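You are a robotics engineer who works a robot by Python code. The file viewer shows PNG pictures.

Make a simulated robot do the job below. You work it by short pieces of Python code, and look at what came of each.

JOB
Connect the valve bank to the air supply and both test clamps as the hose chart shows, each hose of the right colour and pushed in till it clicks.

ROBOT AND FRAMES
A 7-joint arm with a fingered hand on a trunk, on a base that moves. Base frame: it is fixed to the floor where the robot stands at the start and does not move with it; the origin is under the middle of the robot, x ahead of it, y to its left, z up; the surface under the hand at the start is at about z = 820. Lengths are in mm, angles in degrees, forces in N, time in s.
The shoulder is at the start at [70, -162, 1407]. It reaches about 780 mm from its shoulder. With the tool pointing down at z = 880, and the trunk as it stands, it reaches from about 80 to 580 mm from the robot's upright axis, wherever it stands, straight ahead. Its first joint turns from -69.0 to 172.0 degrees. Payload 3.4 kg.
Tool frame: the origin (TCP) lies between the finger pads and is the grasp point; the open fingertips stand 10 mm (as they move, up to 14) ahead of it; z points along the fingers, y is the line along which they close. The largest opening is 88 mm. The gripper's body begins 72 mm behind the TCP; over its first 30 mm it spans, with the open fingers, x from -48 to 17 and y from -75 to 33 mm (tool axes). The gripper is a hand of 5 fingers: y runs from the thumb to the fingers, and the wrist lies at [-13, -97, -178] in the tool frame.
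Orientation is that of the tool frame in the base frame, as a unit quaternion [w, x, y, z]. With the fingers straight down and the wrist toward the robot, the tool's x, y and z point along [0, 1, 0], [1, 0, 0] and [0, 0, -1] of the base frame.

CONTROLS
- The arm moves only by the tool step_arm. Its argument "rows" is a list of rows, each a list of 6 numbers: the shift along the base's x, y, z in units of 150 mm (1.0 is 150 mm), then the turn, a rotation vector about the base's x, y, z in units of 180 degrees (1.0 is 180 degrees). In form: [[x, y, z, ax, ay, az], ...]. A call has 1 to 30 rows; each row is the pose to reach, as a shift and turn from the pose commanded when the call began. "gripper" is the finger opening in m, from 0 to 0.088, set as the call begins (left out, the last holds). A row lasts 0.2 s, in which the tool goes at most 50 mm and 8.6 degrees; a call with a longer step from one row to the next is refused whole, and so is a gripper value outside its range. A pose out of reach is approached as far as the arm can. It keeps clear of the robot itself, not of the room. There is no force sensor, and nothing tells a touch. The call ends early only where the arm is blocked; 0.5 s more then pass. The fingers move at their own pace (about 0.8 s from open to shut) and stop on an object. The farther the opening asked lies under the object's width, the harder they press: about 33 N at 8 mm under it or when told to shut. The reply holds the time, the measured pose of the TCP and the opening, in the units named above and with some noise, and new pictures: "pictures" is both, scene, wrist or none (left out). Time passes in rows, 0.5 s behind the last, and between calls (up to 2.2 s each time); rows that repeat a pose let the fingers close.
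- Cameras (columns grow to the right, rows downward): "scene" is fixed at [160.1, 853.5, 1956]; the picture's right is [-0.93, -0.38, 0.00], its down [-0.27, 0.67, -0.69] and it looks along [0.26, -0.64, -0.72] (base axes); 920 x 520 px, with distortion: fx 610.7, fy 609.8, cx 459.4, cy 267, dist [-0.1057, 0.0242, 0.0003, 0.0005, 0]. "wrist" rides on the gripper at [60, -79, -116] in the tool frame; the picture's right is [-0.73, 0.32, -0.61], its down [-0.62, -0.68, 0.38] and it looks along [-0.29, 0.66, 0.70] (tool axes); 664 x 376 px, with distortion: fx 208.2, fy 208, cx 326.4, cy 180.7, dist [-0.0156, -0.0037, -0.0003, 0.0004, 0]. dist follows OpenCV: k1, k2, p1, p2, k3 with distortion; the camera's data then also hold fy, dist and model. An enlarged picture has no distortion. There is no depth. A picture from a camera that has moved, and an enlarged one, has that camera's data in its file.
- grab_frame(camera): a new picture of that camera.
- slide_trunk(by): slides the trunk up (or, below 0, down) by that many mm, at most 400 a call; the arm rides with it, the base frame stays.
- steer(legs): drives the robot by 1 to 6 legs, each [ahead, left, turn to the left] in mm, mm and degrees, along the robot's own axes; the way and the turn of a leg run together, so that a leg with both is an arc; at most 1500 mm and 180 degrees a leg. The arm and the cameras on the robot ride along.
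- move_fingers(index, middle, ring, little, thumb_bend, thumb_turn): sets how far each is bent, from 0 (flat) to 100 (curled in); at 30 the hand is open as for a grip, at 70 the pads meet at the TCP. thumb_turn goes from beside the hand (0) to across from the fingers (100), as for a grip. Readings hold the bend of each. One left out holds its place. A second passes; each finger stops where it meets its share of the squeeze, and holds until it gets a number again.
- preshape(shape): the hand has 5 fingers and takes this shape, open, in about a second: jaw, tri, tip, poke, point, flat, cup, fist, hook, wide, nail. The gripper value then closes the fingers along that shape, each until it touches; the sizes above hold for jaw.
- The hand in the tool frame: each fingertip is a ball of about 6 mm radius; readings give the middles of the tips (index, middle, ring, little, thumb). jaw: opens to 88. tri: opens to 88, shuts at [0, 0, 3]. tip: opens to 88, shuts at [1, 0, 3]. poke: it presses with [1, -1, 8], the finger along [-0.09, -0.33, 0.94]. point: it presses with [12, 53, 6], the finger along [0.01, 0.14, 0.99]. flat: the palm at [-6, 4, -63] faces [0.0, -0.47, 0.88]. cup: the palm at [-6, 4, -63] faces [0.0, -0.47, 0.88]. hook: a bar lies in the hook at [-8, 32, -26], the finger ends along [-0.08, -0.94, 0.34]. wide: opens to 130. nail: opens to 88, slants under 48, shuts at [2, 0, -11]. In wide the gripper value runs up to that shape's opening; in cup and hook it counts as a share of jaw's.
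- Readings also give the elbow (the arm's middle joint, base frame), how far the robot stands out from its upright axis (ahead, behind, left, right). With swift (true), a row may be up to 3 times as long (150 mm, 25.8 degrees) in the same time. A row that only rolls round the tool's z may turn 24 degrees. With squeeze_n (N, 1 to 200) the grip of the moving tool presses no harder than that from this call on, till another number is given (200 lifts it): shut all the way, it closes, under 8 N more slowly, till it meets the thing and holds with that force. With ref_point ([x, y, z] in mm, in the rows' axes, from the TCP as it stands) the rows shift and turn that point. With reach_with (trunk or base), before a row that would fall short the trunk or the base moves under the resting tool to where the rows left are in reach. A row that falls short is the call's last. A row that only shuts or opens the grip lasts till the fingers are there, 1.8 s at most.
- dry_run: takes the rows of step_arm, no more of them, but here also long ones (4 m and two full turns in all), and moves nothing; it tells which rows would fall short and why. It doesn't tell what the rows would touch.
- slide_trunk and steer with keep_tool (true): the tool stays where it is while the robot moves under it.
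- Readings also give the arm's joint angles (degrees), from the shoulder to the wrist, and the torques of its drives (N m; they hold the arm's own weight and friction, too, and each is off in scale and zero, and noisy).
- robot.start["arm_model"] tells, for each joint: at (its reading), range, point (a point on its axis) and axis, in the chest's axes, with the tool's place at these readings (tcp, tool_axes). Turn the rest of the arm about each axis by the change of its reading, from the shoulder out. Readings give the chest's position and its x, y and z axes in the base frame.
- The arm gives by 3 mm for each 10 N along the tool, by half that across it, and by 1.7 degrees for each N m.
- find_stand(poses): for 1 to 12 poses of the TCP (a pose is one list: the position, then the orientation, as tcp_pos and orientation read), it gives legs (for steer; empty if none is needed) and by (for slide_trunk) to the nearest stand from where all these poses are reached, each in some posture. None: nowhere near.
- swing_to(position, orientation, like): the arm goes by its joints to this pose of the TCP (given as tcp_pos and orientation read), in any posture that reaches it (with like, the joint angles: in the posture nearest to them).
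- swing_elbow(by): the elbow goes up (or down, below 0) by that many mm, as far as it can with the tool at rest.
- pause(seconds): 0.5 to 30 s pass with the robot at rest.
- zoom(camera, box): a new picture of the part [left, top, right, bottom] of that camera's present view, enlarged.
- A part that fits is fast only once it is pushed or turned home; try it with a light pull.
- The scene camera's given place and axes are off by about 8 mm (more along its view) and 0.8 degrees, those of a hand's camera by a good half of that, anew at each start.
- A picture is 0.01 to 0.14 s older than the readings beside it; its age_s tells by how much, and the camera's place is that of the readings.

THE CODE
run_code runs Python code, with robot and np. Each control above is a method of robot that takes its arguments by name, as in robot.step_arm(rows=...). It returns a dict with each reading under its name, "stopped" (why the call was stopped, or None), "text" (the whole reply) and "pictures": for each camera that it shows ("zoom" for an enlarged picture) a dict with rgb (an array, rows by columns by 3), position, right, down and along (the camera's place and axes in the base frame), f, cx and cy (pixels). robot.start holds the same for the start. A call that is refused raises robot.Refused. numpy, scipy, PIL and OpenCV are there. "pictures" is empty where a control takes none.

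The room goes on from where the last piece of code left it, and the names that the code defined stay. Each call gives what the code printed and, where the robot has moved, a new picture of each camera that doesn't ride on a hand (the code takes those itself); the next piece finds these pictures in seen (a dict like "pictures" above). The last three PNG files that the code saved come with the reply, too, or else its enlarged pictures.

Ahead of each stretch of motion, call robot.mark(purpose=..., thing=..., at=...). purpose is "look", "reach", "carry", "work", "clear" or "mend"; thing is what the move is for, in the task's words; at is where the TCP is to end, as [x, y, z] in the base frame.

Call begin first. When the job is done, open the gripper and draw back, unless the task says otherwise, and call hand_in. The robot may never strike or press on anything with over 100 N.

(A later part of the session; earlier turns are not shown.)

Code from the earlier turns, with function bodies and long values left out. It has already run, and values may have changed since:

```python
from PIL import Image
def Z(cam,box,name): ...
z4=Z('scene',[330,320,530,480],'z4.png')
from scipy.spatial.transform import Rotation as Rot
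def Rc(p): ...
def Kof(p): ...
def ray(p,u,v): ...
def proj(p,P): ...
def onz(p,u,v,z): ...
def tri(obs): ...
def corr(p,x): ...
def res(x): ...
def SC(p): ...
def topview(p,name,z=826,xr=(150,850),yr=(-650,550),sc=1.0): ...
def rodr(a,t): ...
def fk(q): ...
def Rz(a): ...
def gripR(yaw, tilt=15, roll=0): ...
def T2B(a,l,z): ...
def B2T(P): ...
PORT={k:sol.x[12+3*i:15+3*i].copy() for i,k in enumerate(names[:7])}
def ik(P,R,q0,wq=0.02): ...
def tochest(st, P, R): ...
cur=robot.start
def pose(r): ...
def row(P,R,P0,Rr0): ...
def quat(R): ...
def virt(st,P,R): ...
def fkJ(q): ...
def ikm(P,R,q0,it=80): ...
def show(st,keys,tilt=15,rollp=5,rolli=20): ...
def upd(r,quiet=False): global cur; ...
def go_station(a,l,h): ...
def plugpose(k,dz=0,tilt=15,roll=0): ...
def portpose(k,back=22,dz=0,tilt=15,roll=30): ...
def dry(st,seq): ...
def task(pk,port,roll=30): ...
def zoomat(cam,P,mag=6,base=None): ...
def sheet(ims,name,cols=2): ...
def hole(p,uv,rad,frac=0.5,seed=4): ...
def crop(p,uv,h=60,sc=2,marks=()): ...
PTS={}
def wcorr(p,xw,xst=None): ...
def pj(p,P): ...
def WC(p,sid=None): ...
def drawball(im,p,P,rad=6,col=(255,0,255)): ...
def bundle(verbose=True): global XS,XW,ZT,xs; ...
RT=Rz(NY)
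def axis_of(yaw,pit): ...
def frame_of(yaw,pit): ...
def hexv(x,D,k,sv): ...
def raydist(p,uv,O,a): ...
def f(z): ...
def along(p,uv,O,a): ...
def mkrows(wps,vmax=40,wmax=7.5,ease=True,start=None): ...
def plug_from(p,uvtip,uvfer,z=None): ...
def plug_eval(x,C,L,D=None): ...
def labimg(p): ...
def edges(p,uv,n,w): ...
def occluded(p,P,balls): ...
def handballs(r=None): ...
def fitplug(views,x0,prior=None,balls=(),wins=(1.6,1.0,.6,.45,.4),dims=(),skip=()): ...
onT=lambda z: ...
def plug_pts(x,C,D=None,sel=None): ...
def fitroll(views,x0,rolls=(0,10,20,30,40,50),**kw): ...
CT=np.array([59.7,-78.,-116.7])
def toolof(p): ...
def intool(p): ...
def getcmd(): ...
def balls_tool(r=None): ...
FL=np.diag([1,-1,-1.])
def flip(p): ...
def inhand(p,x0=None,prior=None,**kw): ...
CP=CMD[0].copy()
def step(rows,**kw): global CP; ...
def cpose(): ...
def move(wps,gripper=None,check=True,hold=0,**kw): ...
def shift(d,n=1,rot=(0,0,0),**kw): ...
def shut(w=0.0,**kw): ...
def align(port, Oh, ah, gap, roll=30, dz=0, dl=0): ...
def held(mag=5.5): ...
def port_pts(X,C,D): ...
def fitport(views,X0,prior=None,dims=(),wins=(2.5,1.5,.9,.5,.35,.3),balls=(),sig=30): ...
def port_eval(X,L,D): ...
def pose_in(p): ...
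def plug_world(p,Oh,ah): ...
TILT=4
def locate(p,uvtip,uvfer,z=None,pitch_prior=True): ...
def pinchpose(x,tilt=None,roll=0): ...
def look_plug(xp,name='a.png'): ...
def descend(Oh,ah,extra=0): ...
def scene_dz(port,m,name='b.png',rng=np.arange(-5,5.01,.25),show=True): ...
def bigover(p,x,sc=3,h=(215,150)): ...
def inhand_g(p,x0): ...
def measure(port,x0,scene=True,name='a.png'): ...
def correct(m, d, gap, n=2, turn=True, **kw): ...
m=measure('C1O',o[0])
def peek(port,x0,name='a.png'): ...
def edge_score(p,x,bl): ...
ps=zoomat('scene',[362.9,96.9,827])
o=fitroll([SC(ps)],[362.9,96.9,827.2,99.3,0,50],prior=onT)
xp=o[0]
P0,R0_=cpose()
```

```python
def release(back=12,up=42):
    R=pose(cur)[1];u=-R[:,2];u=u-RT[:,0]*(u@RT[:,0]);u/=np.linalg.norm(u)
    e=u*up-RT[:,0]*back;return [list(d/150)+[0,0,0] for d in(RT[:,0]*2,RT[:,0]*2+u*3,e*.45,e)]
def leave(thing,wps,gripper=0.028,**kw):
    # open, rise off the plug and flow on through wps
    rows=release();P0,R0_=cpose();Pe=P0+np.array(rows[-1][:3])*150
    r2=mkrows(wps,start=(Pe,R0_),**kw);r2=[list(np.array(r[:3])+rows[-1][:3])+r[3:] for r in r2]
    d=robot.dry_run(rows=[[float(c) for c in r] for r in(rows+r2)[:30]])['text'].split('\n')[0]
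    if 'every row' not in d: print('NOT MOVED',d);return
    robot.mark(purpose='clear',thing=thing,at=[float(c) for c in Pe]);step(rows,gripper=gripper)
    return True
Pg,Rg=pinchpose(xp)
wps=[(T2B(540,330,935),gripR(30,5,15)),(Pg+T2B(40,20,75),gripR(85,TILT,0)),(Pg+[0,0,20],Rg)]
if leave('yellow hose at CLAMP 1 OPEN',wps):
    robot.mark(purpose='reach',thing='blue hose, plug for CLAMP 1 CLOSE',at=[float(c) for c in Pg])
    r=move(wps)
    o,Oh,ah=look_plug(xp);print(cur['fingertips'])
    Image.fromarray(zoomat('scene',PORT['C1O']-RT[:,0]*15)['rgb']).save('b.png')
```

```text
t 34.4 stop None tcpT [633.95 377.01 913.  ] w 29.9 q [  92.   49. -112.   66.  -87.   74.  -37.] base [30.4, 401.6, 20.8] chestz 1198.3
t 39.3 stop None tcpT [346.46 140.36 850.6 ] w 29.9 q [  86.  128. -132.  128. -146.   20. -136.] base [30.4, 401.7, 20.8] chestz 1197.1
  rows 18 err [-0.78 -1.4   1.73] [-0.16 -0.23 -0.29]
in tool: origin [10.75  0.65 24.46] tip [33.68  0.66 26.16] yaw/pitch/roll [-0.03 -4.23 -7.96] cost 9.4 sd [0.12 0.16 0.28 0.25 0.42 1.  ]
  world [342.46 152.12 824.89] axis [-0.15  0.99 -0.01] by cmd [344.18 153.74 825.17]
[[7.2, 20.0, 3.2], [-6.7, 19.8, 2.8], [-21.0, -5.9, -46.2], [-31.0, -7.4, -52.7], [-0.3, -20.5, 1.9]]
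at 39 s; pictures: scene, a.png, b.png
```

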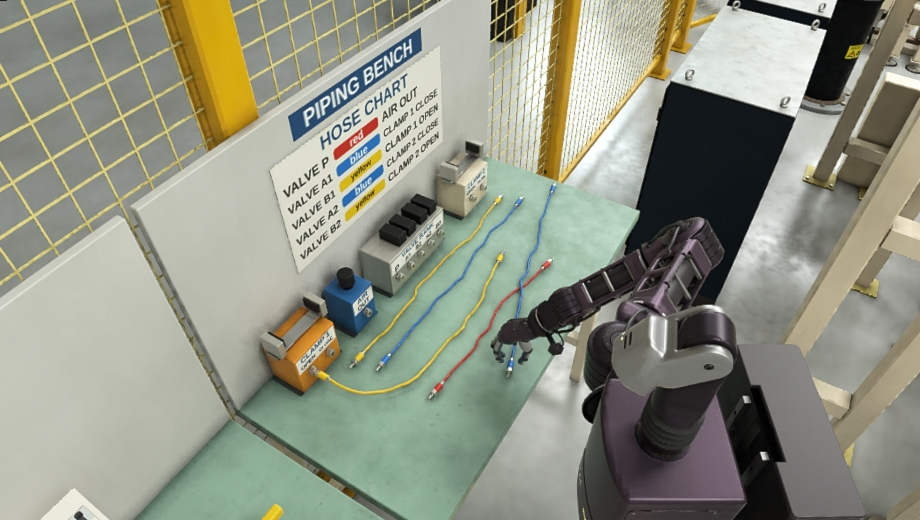

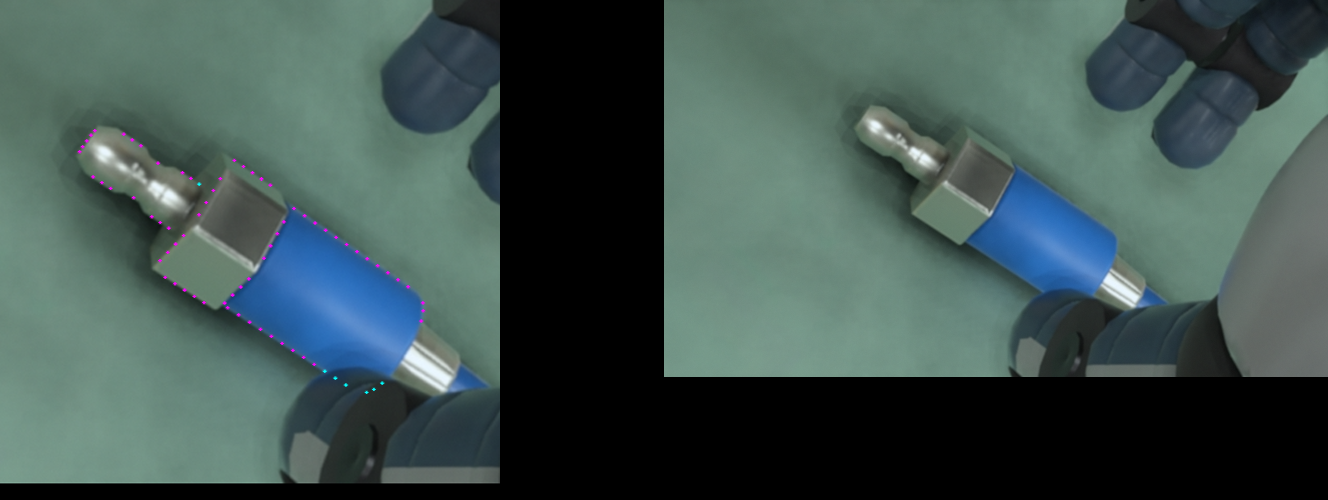

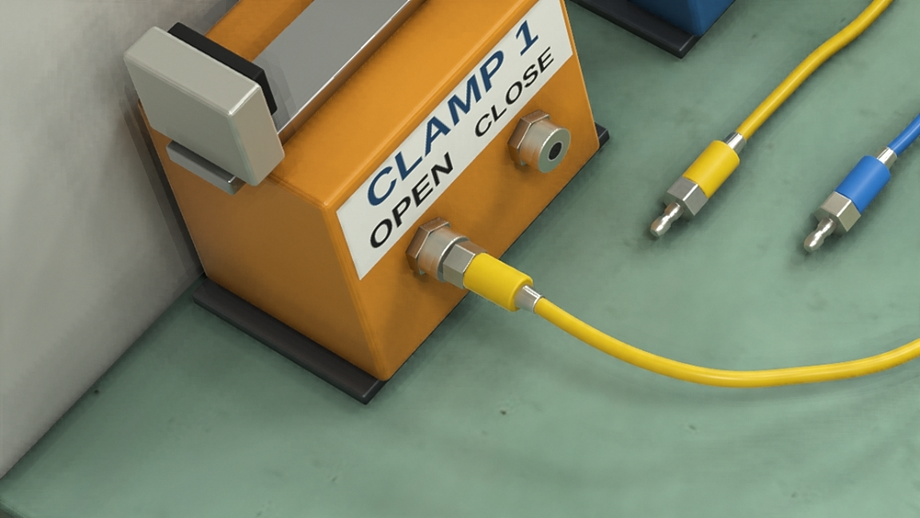

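```python
WANT=np.array([11.3,-0.5,3.6])
def descend(Oh,ah,zc=829.8):
    R=pose(cur)[1];los=R@(Oh-CT);los/=np.linalg.norm(los);v=R@Oh
    v=v+los*(826.6-(CP[2]+v[2]))/los[2]
    d=v-R@WANT;d[2]=zc-CP[2];print('down by',B2T(d))
    rows=[list(np.r_[d[:2]*f,d[2]*g]/150)+[0,0,0] for f,g in((.7,.4),(1,.8),(1,1))]
    r=step(rows);print(r['joint torques']);return r
def grip(xp):
    shut(squeeze_n=12);P,R=pose(cur);pw=held()
    at=FL@R.T@axis_of(xp[3],0)
    o,Oh,ah=inhand_g(pw,np.r_[FL@WANT,np.degrees(np.arctan2(at[1],at[0])),np.degrees(np.arcsin(at[2])),xp[5]]);sheet(o[4]+[pw],'a.png',2);return o,Oh,ah
print(cur['joint torques']);descend(Oh,ah)
o,Oh,ah=grip(xp)
```

```text
[-3.21, 1.13, 3.62, 1.9, -0.08, -0.37, -0.07]
down by [  0.05   1.3  -19.07]
t 40.1 stop None tcpT [347.37 143.55 830.9 ] w 29.9 q [  91.  127. -137.  125. -149.   20. -136.] base [30.4, 401.7, 20.8] chestz 1197.1
[-3.19, 0.26, 3.57, 1.99, -0.06, -0.3, -0.09]
t 42.1 stop None tcpT [347.38 143.45 831.2 ] w 7.6 q [  91.  127. -137.  125. -149.   20. -136.] base [30.4, 401.7, 20.8] chestz 1197.1
[68.0, 68.0, 98.0, 100.0, 63.0, 100.0] [[8.3, 9.1, 3.3], [-6.3, 8.4, 3.4], [-21.4, -5.3, -51.3], [-29.4, -6.8, -56.0], [0.7, -13.4, 2.4]]
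in hand: origin [ 9.79 -1.61  5.5 ] tip [32.71 -1.5   7.34] yaw/pitch/roll [-0.27 -4.59 -6.94] cost 19.6 at pinch [ 0.   -1.65  4.71] tips z [3.3 3.4 2.4]
at 42 s; pictures: scene, a.png
```

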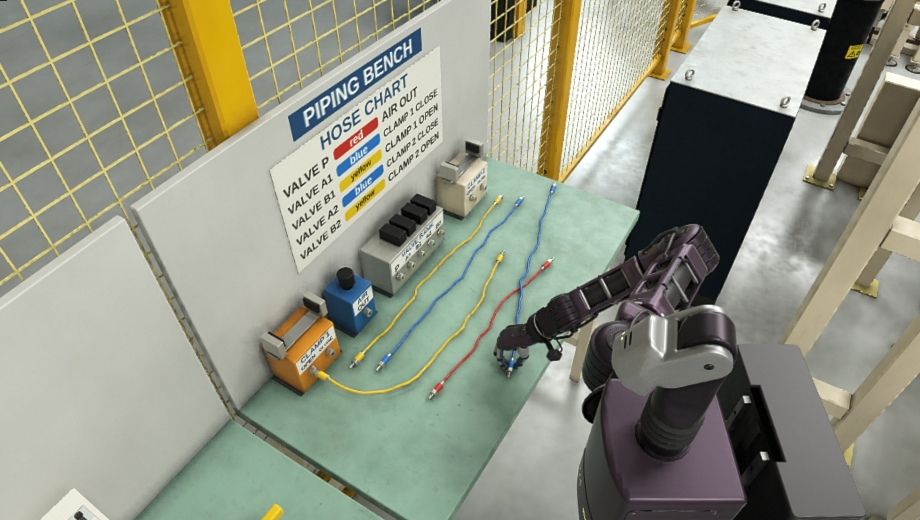

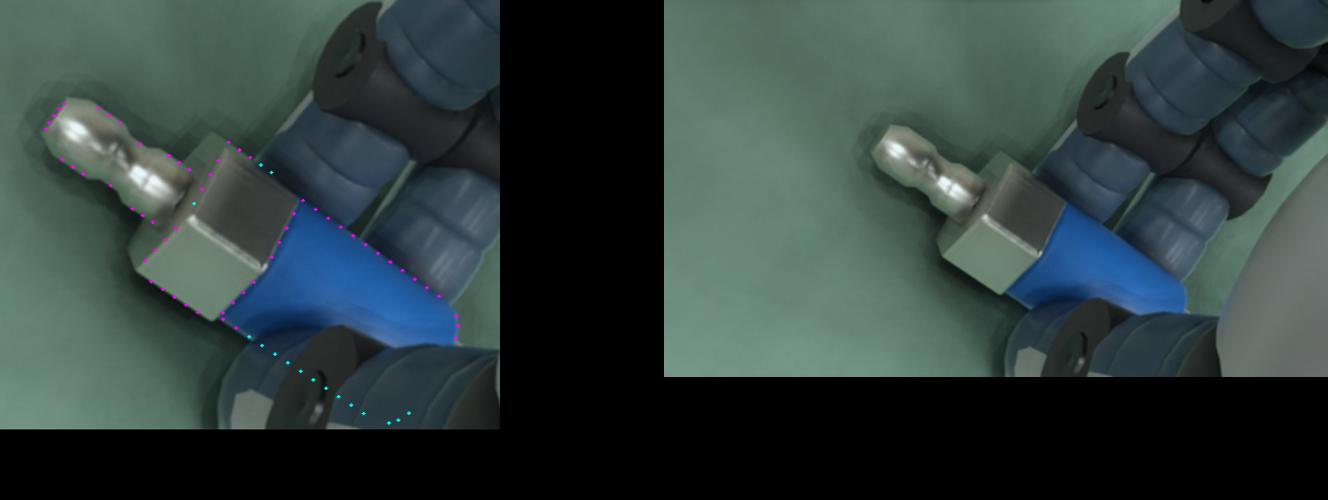

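```python
PORT['C1C']=PORT['C1O']+T2B(0,-56.3,0)
print(B2T(PTS['C1C']),B2T(PORT['C1C']))
robot.mark(purpose='carry',thing='blue hose, plug for CLAMP 1 CLOSE',at=[float(c) for c in align('C1C',Oh,ah,0)[0]])
P0,R0_=cpose();Pa,Ra=align('C1C',Oh,ah,8)
wps=[(P0+T2B(0,4,22),R0_,14),(T2B(385,235,885),gripR(75,TILT,3)),(T2B(480,330,905),gripR(35,TILT,14)),(T2B(560,350,895),gripR(0,TILT,26)),(Pa,Ra,20)]
print(dry(None,[w[:2] for w in wps]))
r=move(wps[:2]);print(r['fingertips'])
o,Oh,ah=inhand_g(held(),o[0])
```

```text
[672.95 347.28 875.76] [673.2 347.1 875.6]
every row is in reach
t 44.0 stop None tcpT [384.99 235.55 885.3 ] w 7.5 q [ 115.  114. -146.  143. -156.   69.  -97.] base [30.4, 401.7, 20.8] chestz 1197.4
  rows 6 err [-0.01  0.55  0.3 ] [ 0.09 -0.11 -0.04]
[[8.3, 9.1, 3.3], [-6.7, 8.5, 3.0], [-20.7, -4.6, -54.4], [-31.4, -4.8, -58.8], [0.7, -13.4, 2.4]]
in hand: origin [ 9.71 -1.24  6.13] tip [32.67 -1.22  7.53] yaw/pitch/roll [-0.04 -3.48 -6.68] cost 11.3 at pinch [ 0.   -1.24  5.54] tips z [3.3 3.  2.4]
at 44 s; pictures: scene, 281_zoom.png
```

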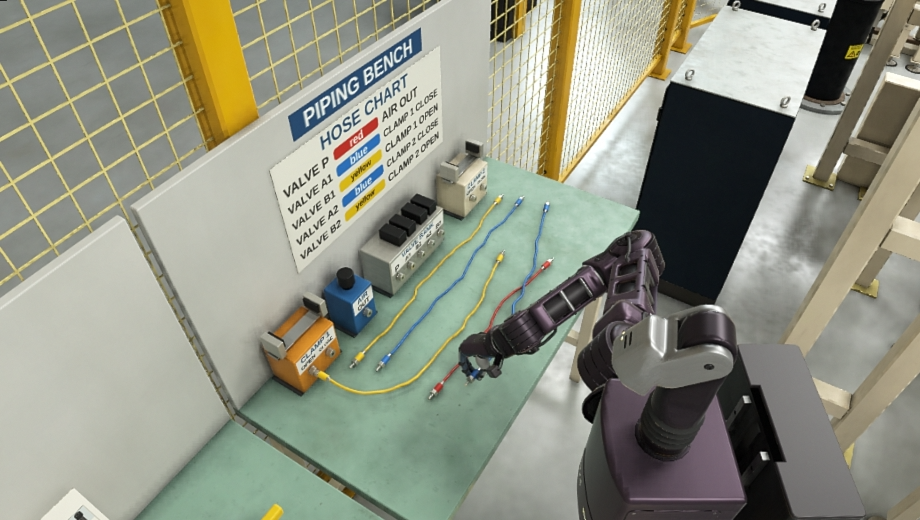

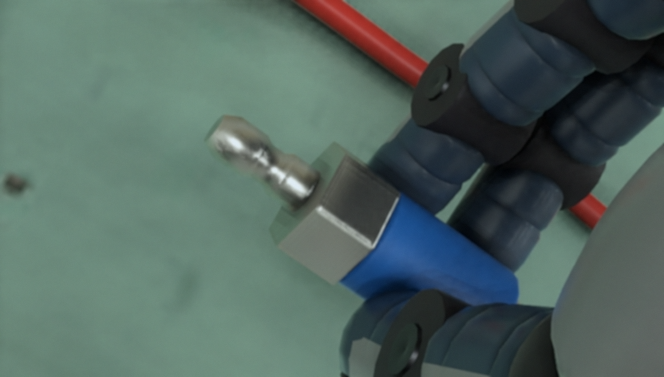

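```python
def nominal(Oh,ah):
    # slide the fit along the line of sight until the plug is centred between the tips
    F=np.array(cur['fingertips']);yc=((F[0,1]+F[1,1])/2+F[4,1])/2-0.2;c=Oh-ah*Oh[0]/ah[0];los=(Oh-CT)/np.linalg.norm(Oh-CT)
    return Oh+los*(yc-c[1])/los[1]*0.8
Oh=nominal(Oh,ah);print(Oh)
Pa,Ra=align('C1C',Oh,ah,7,dl=-1.5)
r=move(wps[2:4]+[(Pa,Ra,20)]);print(r['fingertips'])
m=measure('C1C',o[0])
```

```text
[10.37 -2.24  4.53]
t 47.6 stop None tcpT [634.49 342.66 879.1 ] w 7.9 q [  90.   51. -118.   63.  -84.   68.  -46.] base [30.4, 401.7, 20.8] chestz 1196.3
  rows 16 err [1.91 0.96 1.26] [ 0.68  0.2  -0.14]
[[7.4, 8.8, 2.7], [-8.1, 8.5, 2.5], [-21.4, -3.2, -54.3], [-31.4, -4.8, -58.8], [0.7, -13.4, 2.4]]
in hand: origin [ 9.78 -0.99  5.42] tip [32.71 -0.03  6.93] yaw/pitch/roll [-2.38 -3.75 -4.26] cost 17.5 at pinch [ 0.   -1.4   4.78] tips z [2.7 2.5 2.4]
wrist: port [673.47 347.94 876.36] cost 10.4 | tip-port [-4.79 -1.12 -1.88] known height [-4.71 -1.12 -1.12] yaw,pitch [-2.06 -1.72]
scene: tip nearer to the wrist camera by 0.75 -> tip-port [-4.63 -1.12 -0.37] score 3.78 2.46
at 48 s; pictures: scene, a.png
```

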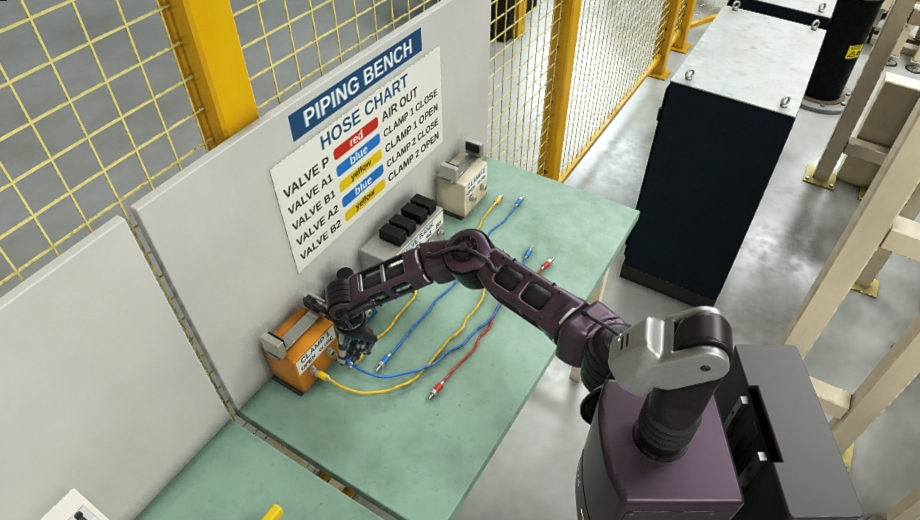

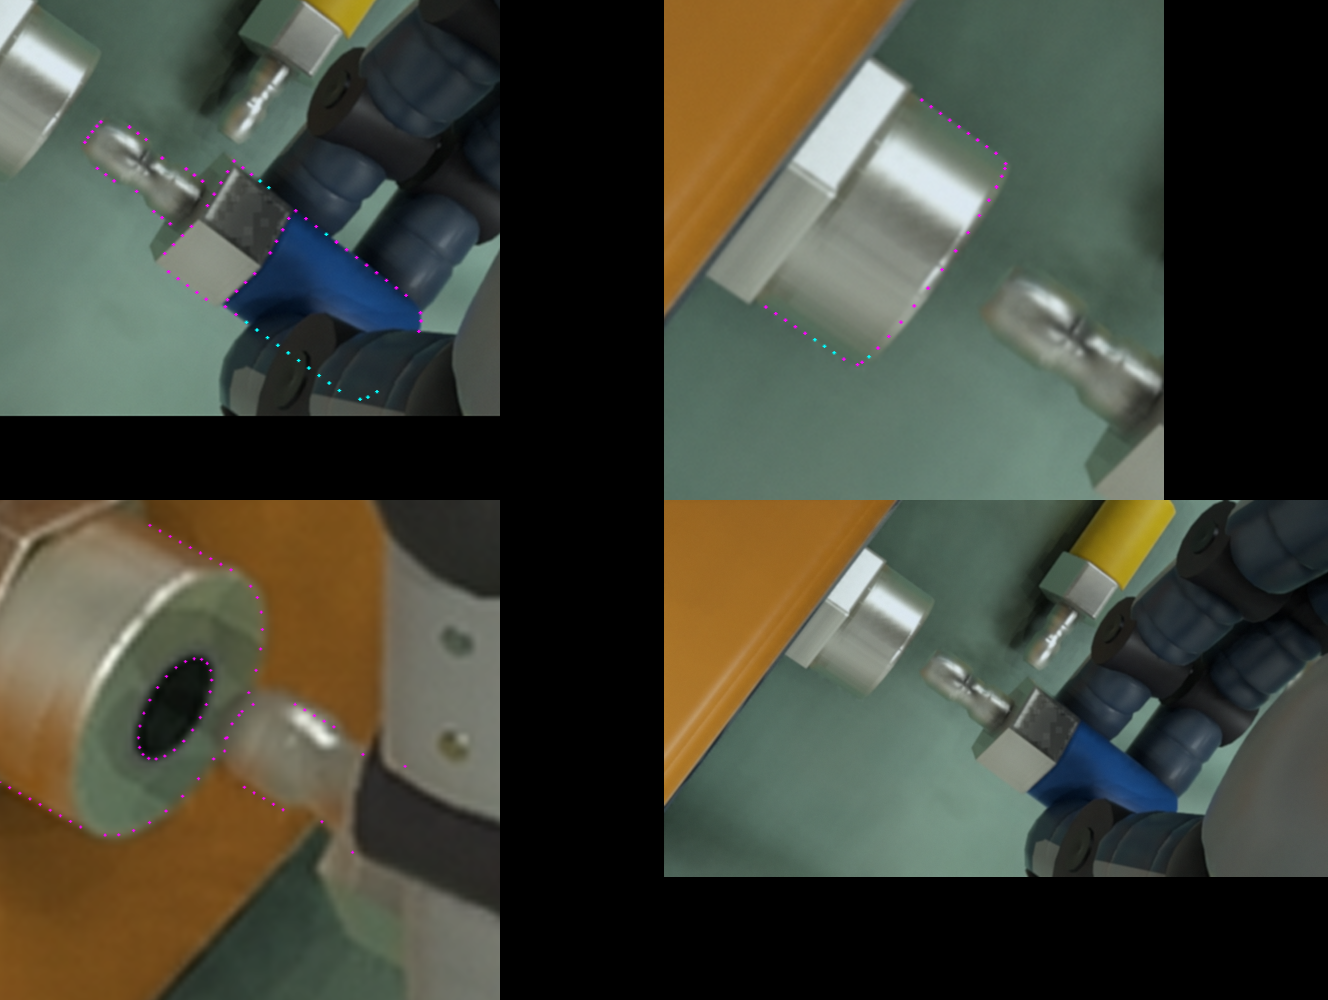

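```python
def enter(m,d,depth=8.5,turn=1.0):
    R=pose(cur)[1];tipv=R@(m['Oh']+m['ah']*23);a=m['a'];n=RT[:,0]
    rv=np.cross(a,n);rv=rv/np.linalg.norm(rv)*np.arcsin(np.linalg.norm(rv))*turn
    t0=-d+tipv-Rot.from_rotvec(rv).apply(tipv);g=min(2.5,-(d@n));print('side shift',B2T(t0),'turn',np.degrees(rv))
    rows=[list((t0+n*k)/150)+list(rv/np.pi) for k in(-g,-g*.5,1.5,5,depth)]
    return step(rows)
robot.mark(purpose='work',thing='blue hose into CLAMP 1 CLOSE',at=[float(c) for c in CP+T2B(20,0,0)])
print(cur['joint torques'])
enter(m,m['ds'],turn=0.7)
xh=peek('C1C',m['o'][0])
```

```text
[12.08, 1.12, 3.57, -0.13, -0.13, 0.0, -0.01]
side shift [ 4.61  0.29 -0.32] turn [-0.19 -1.19  1.44]
t 49.2 stop None tcpT [647.08 341.84 876.1 ] w 7.7 q [  89.   49. -117.   58.  -83.   67.  -50.] base [30.4, 401.7, 20.8] chestz 1196.3
[[6.9, 8.5, 4.7], [-7.8, 7.8, 4.7], [-0.1, -12.3, 1.9]] [13.2, 0.04, 4.83, -1.08, -0.2, -0.64, -0.06] cmd [645.69 341.99 877.52] cam [648.   343.32 876.64]
in hand [ 9.32 -1.35  5.4 ] [-0.06 -3.02 -5.65] cost 20.5 hex front - port [-6.6   0.16 -2.12] yaw,pitch [0.85 1.12]
at 49 s; pictures: scene, a.png
```

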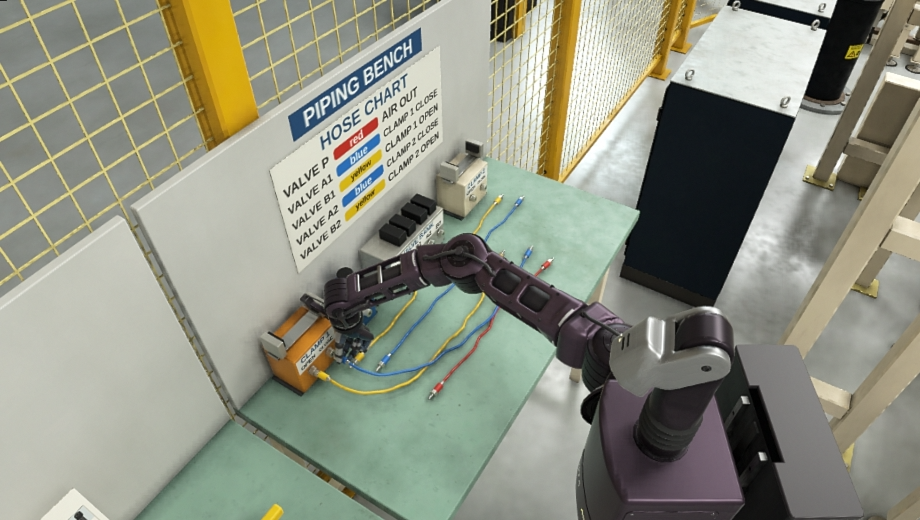

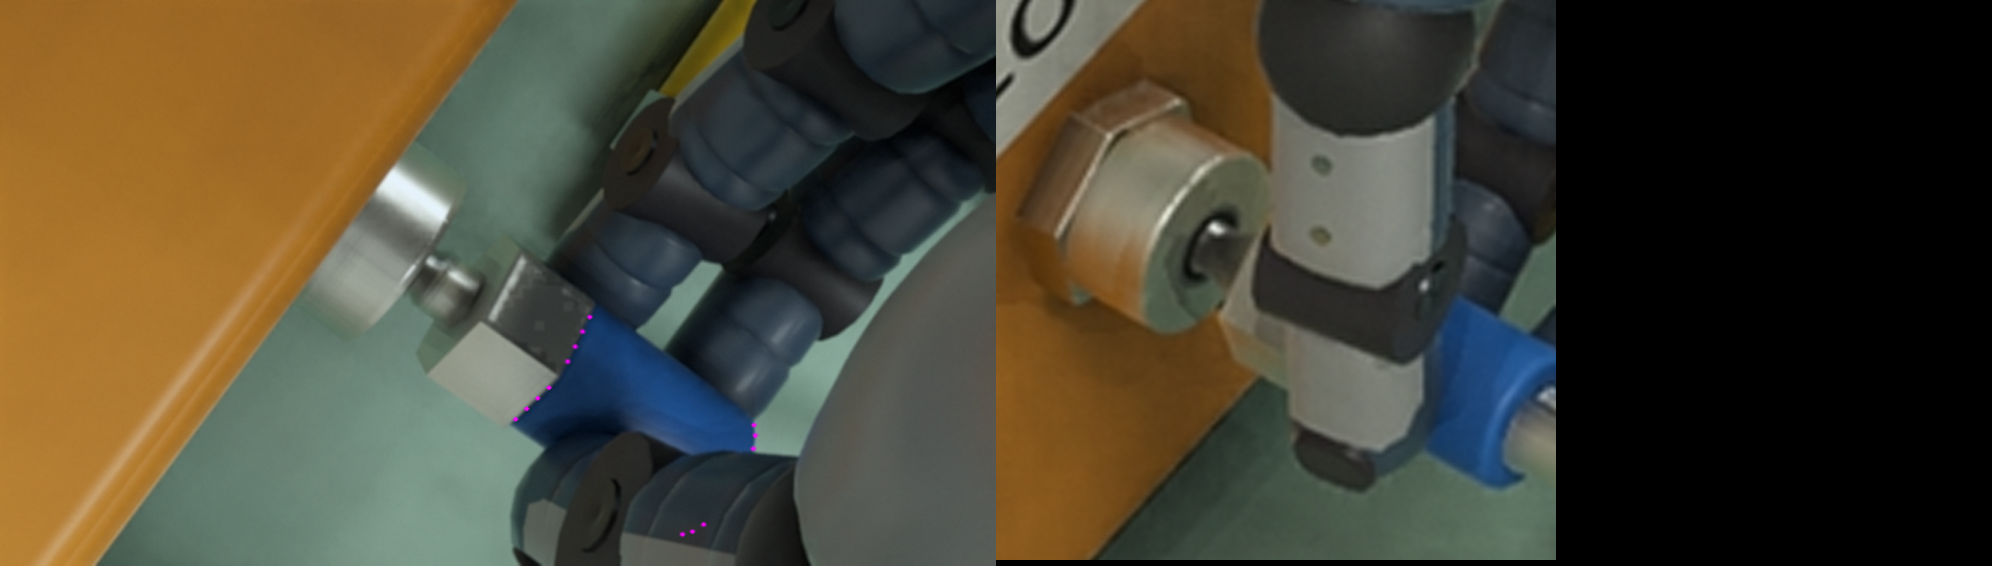

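```python
shift(T2B(17.5,0,0),5,squeeze_n=27,gripper=0.0)
xh=peek('C1C',m['o'][0])
```

```text
t 50.6 stop None tcpT [658.59 340.14 876.8 ] w 4.9 q [  87.   45. -116.   49.  -81.   69.  -55.] base [30.3, 401.7, 20.8] chestz 1195.6
[[7.2, 8.0, 3.2], [-7.8, 7.3, 3.0], [-5.1, -11.4, 1.6]] [18.86, 0.69, 5.47, -3.78, -1.42, -3.26, 0.25] cmd [663.19 341.99 877.52] cam [660.04 341.46 877.62]
in hand [-4.94 -2.36  4.22] [ 1.45 -3.38 -3.46] cost 11.2 hex front - port [-8.9  -1.07 -0.54] yaw,pitch [2.25 1.19]
at 51 s; pictures: scene, a.png
```

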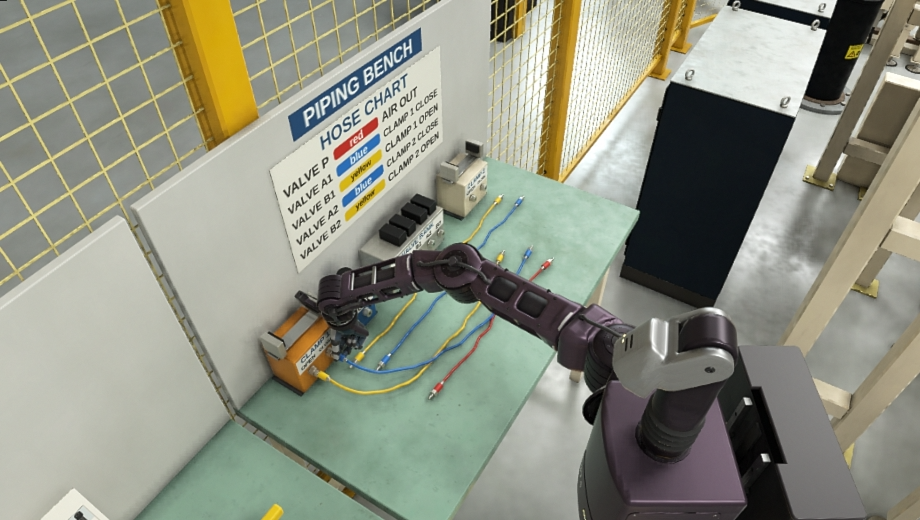

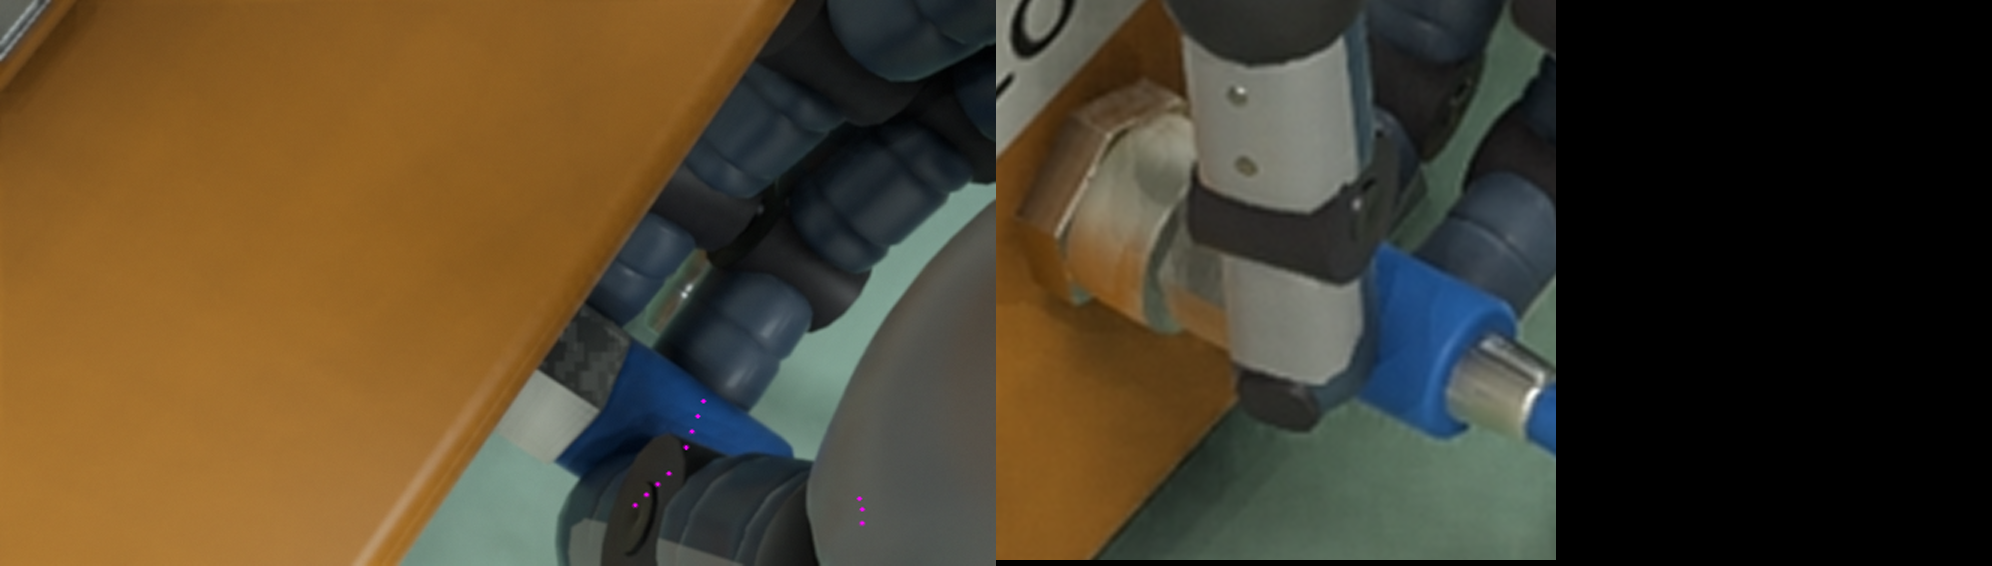

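```python
shift(T2B(-14,0,0),3)
xh=peek('C1C',m['o'][0])
```

```text
t 51.8 stop None tcpT [653.55 343.18 878.1 ] w 5.0 q [  89.   48. -117.   57.  -84.   67.  -50.] base [30.7, 401.6, 20.8] chestz 1194.1
[[5.9, 7.5, 2.3], [-7.9, 7.4, 3.5], [0.6, -12.0, 2.3]] [9.38, -0.25, 3.05, 1.05, 0.74, 0.93, -0.28] cmd [649.19 341.99 877.52] cam [654.87 343.85 878.11]
in hand [ 8.63 -0.48  6.33] [-2.78 -3.63 -2.41] cost 17.4 hex front - port [-0.31  0.09 -2.1 ] yaw,pitch [-1.17 -0.27]
at 52 s; pictures: scene, a.png
```

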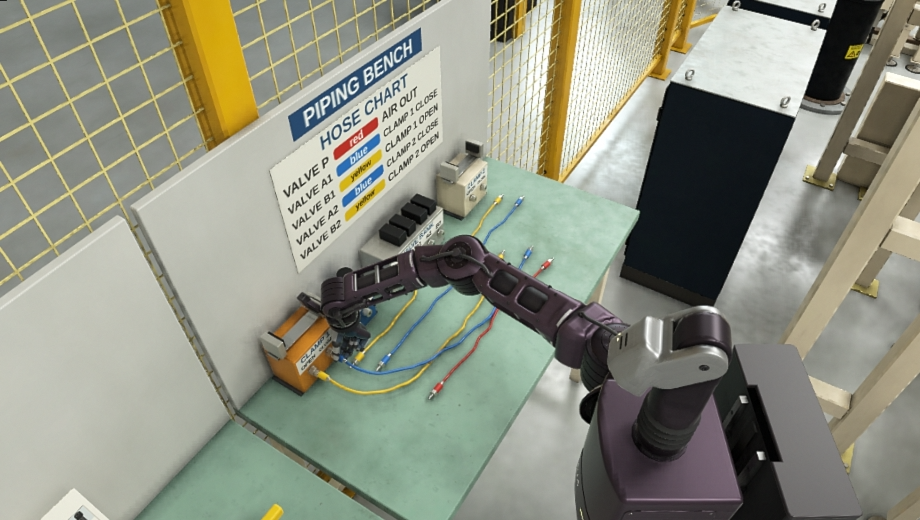

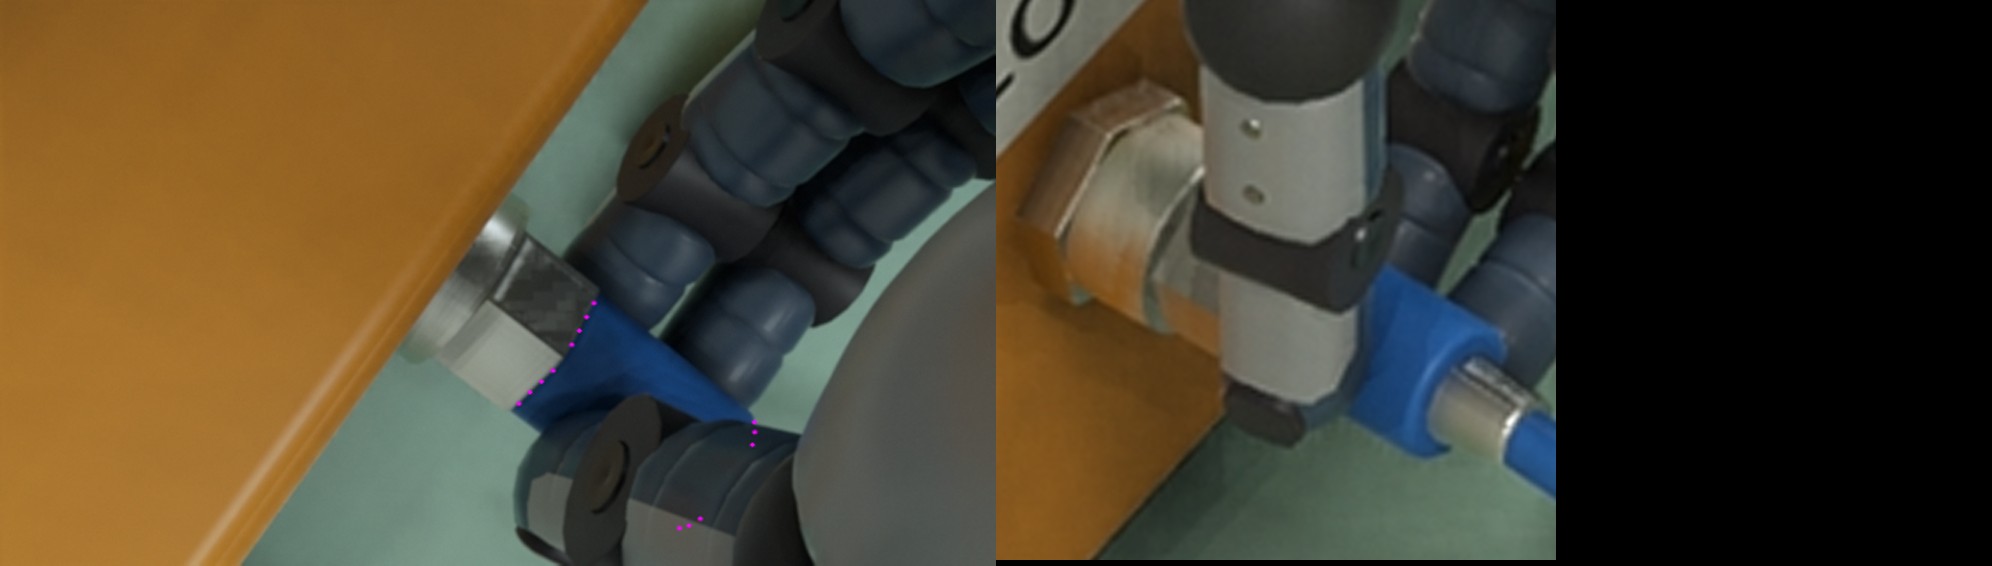

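```python
ps=zoomat('scene',T2B(453,290,827));P_=T2B(452,283,827.2)
o=fitroll([SC(ps)],[*plug_from(SC(z4),(459,251),(504,197))[0],80,0,0],prior=onT,wins=(3,2,1.2,.7,.5));xp=o[0];print(B2T(xp[:3]),xp,o[2])
pa=zoomat('scene',T2B(470,60,827),mag=3)
sheet([o[4][0],pa],'a.png',2)
P0,R0_=cpose();Pg,Rg=pinchpose(xp)
wps=[(T2B(560,300,925),gripR(25,TILT,15)),(Pg+T2B(20,0,65),gripR(72,TILT,2)),(Pg+[0,0,20],Rg)]
print(dry(None,[(P0+T2B(-12,-20,40),R0_)]+wps+[(Pg,Rg),(Pg+[0,0,30],Rg),(T2B(500,255,900),gripR(40,4,12)),(T2B(570,215,890),gripR(0,4,26)),(T2B(664,212,877),gripR(-9,4,30))]))
print(B2T(PORT['AIR']))
```

```text
[451.56 286.27 827.2 ] [491.15 211.25 827.2   78.28   0.17  63.82] 14.69514484938519
would fall short: row 5 (row 5: joint 5 at its end (1 is at the shoulder); short by 19.0 mm and 0.0 degrees; another posture of the arm reaches the last pose; with reach_with the robot looks for a place from which the rows are in reach)
[673.15 215.1  875.76]
at 52 s; pictures: scene, a.png
```

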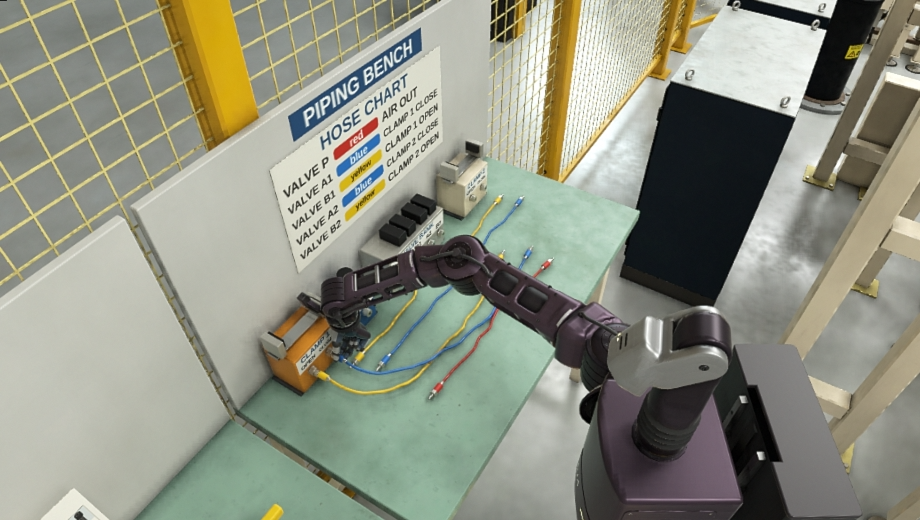

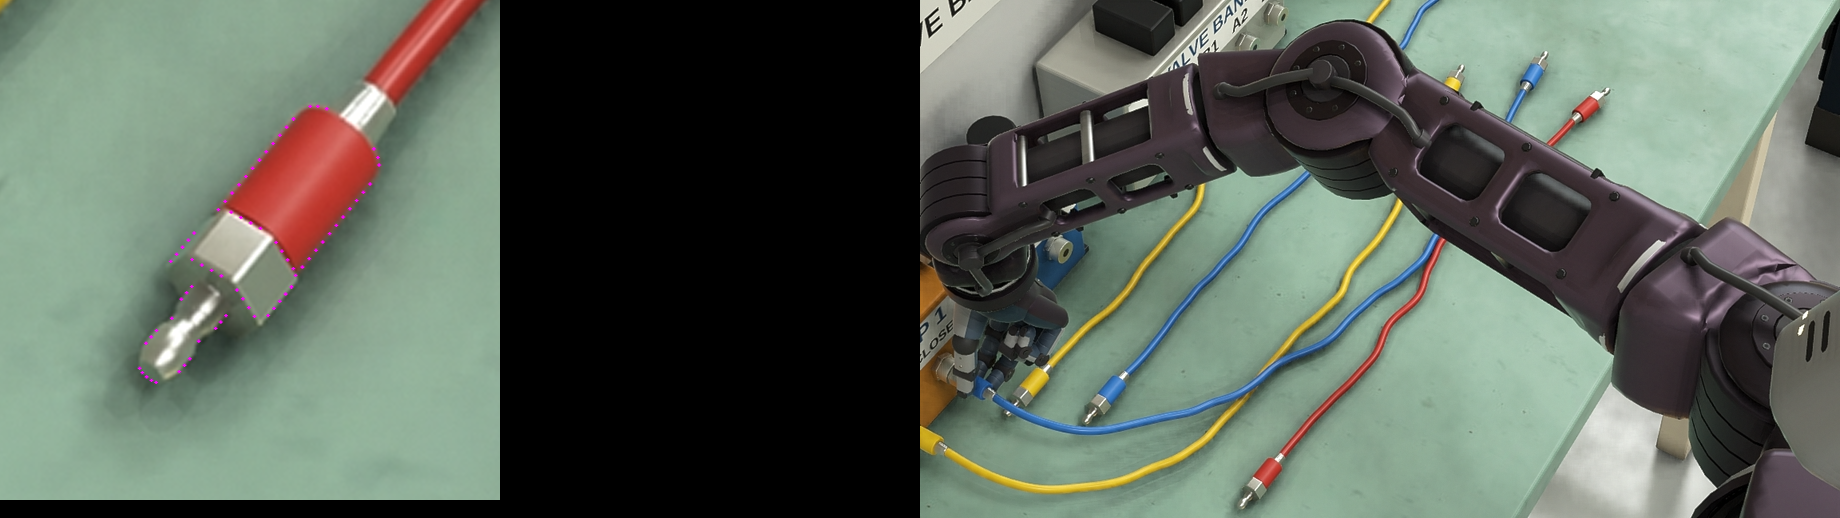

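```python
def dryfine(wps,dz=0,vmax=48,wmax=8.3,tail=()):
    rows=mkrows(wps,start=cpose(),vmax=vmax,wmax=wmax,ease=False)
    P0,R0_=cpose();rows+=[row(P,R,P0,R0_) for P,R in tail]
    if len(rows)>30: rows=rows[len(rows)-30:]
    rows=[[float(r[0]),float(r[1]),float(r[2]-dz/150)]+[float(c) for c in r[3:]] for r in rows]
    return robot.dry_run(rows=rows)['text'].split('\n')[0][:170]+' /%d'%len(rows)
tail=[(Pg+[0,0,10],Rg),(Pg,Rg),(Pg+[0,0,30],Rg),(T2B(500,255,900),gripR(40,4,12)),(T2B(570,215,890),gripR(0,4,26)),(T2B(664,212,877),gripR(-9,4,30))]
for dz in(0,-30,-60):
    print(dz,dryfine([(P0+T2B(-12,-20,40),R0_)]+wps,dz,tail=tail))
```

```text
0 would fall short: row 14 (row 14: joint 5 at its end (1 is at the shoulder); short by 5.0 mm and 0.0 degrees; another posture of the arm reaches the last pose; with reach /19
-30 every row is in reach /19
-60 every row is in reach /19
at 52 s; pictures: scene
```

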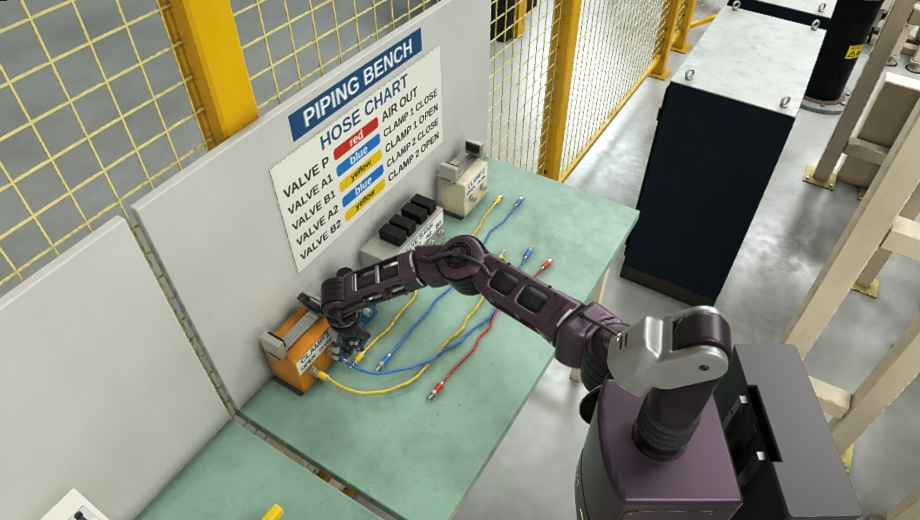

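```python
def trunk(by,**kw):
    global CP
    upd(robot.slide_trunk(by=float(by),**kw));CP=getcmd()[0]
wps=[(T2B(560,300,925),gripR(25,TILT,15)),(Pg+T2B(15,0,72),gripR(70,TILT,2)),(Pg+[0,0,60],Rg)]
if leave('blue hose at CLAMP 1 CLOSE',wps):
    robot.mark(purpose='reach',thing='red hose, plug for AIR OUT',at=[float(c) for c in Pg])
    r=move(wps)
    trunk(-40)
    o,Oh,ah=look_plug(xp);print(cur['fingertips'],B2T(CP));print(dry(None,tail))
    Image.fromarray(zoomat('scene',PORT['C1C']-RT[:,0]*15)['rgb']).save('b.png')
```

```text
t 54.0 stop None tcpT [637.   321.29 914.  ] w 29.5 q [  95.   56. -117.   68.  -86.   72.  -47.] base [30.5, 401.7, 20.8] chestz 1195.5
t 57.9 stop None tcpT [453.26 275.35 891.5 ] w 29.5 q [ 100.   92. -132.  134. -155.   62.  -82.] base [30.4, 401.7, 20.8] chestz 1197.4
  rows 14 err [1.73 0.62 1.5 ] [0.01 0.15 0.35]
t 59.0 stop None tcpT [452.85 276.   850.7 ] w 29.5 q [ 101.   92. -134.  134. -155.   62.  -82.] base [30.4, 401.7, 20.8] chestz 1158.6
in tool: origin [ 8.68 -1.1  25.16] tip [31.62 -0.83 26.74] yaw/pitch/roll [-0.68 -3.94  0.64] cost 7.8 sd [0.12 0.16 0.3  0.26 0.43 0.8 ]
  world [452.53 287.08 826.43] axis [ 0.21  0.98 -0.  ] by cmd [451.74 285.34 825.56]
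[[7.7, 19.3, 2.9], [-7.0, 20.3, 3.3], [-21.4, -5.7, -46.0], [-31.4, -6.1, -51.6], [-0.2, -20.0, 2.2]] [452.54 274.93 850.06]
every row is in reach
at 59 s; pictures: scene, a.png, b.png
```

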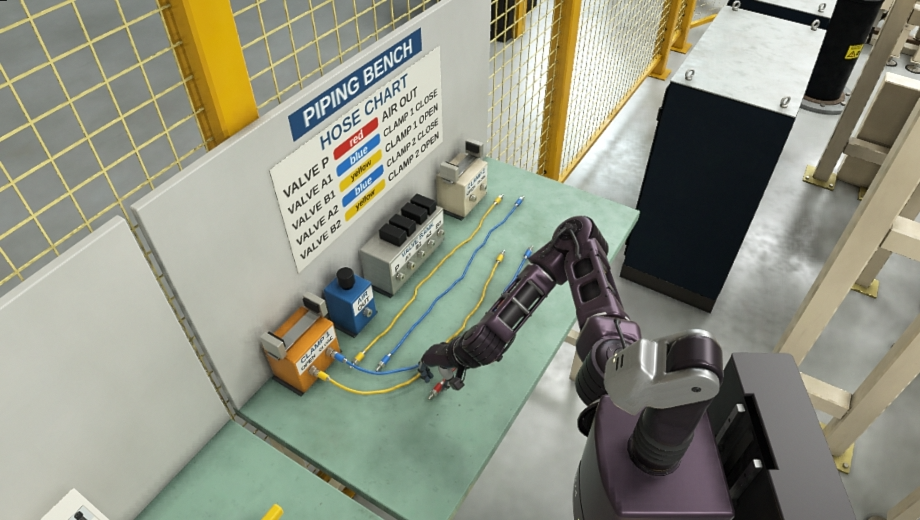

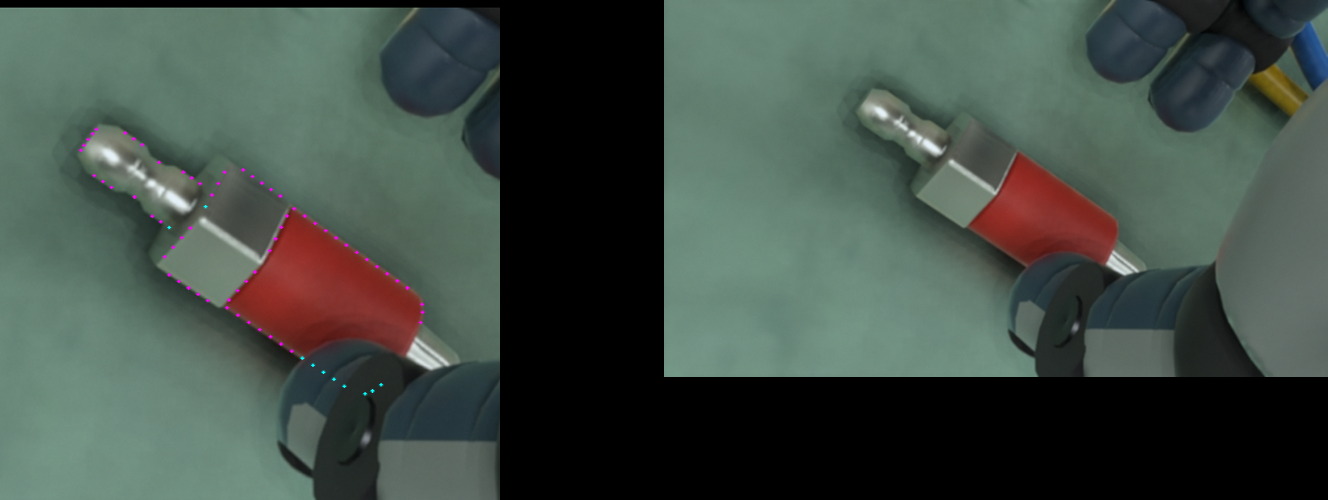

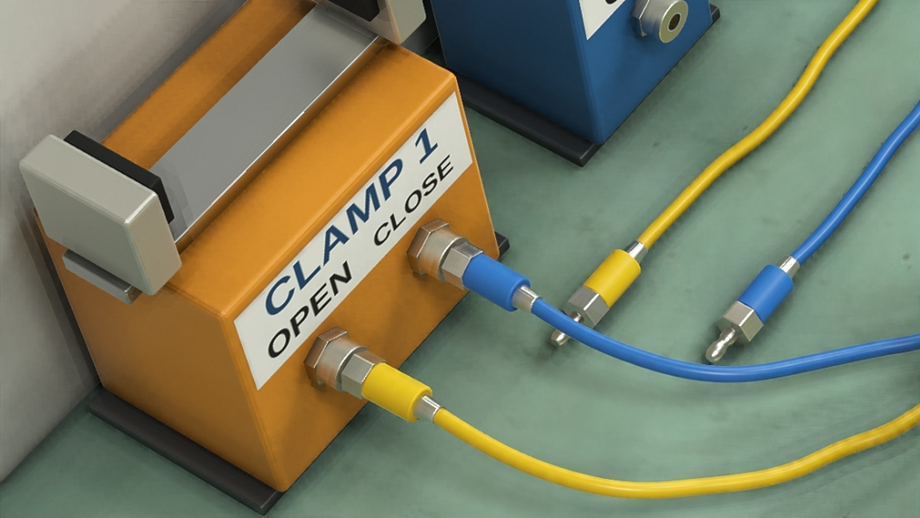

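```python
WANT=np.array([11.8,-0.7,3.6])
print(cur['joint torques']);descend(Oh,ah,zc=829.2)
o,Oh,ah=grip(xp);print(nominal(Oh,ah))
```

```text
[2.86, -1.23, 3.78, 1.83, -0.46, -0.07, -0.06]
down by [ -1.05  -1.29 -20.86]
t 59.9 stop None tcpT [453.05 276.03 830.5 ] w 29.6 q [  98.   89. -136.  131. -160.   60.  -76.] base [30.4, 401.7, 20.8] chestz 1158.7
[2.64, 0.06, 3.19, 2.21, -0.2, 0.03, -0.03]
t 61.5 stop None tcpT [451.04 275.3  829.2 ] w 10.6 q [  97.   89. -136.  131. -160.   60.  -76.] base [30.4, 401.7, 20.8] chestz 1158.6
[67.0, 67.0, 96.0, 98.0, 64.0, 100.0] [[8.1, 8.1, 2.4], [-7.5, 9.7, 2.6], [-20.7, -6.4, -47.8], [-30.6, -6.7, -54.4], [-0.1, -13.3, 1.9]]
in hand: origin [ 9.8  -1.11  4.78] tip [32.69 -2.17  6.83] yaw/pitch/roll [ 2.64 -5.11 61.32] cost 17.2 at pinch [ 0.   -0.66  3.9 ] tips z [2.4 2.6 1.9]
[10.71 -2.5   2.58]
at 61 s; pictures: scene, a.png
```

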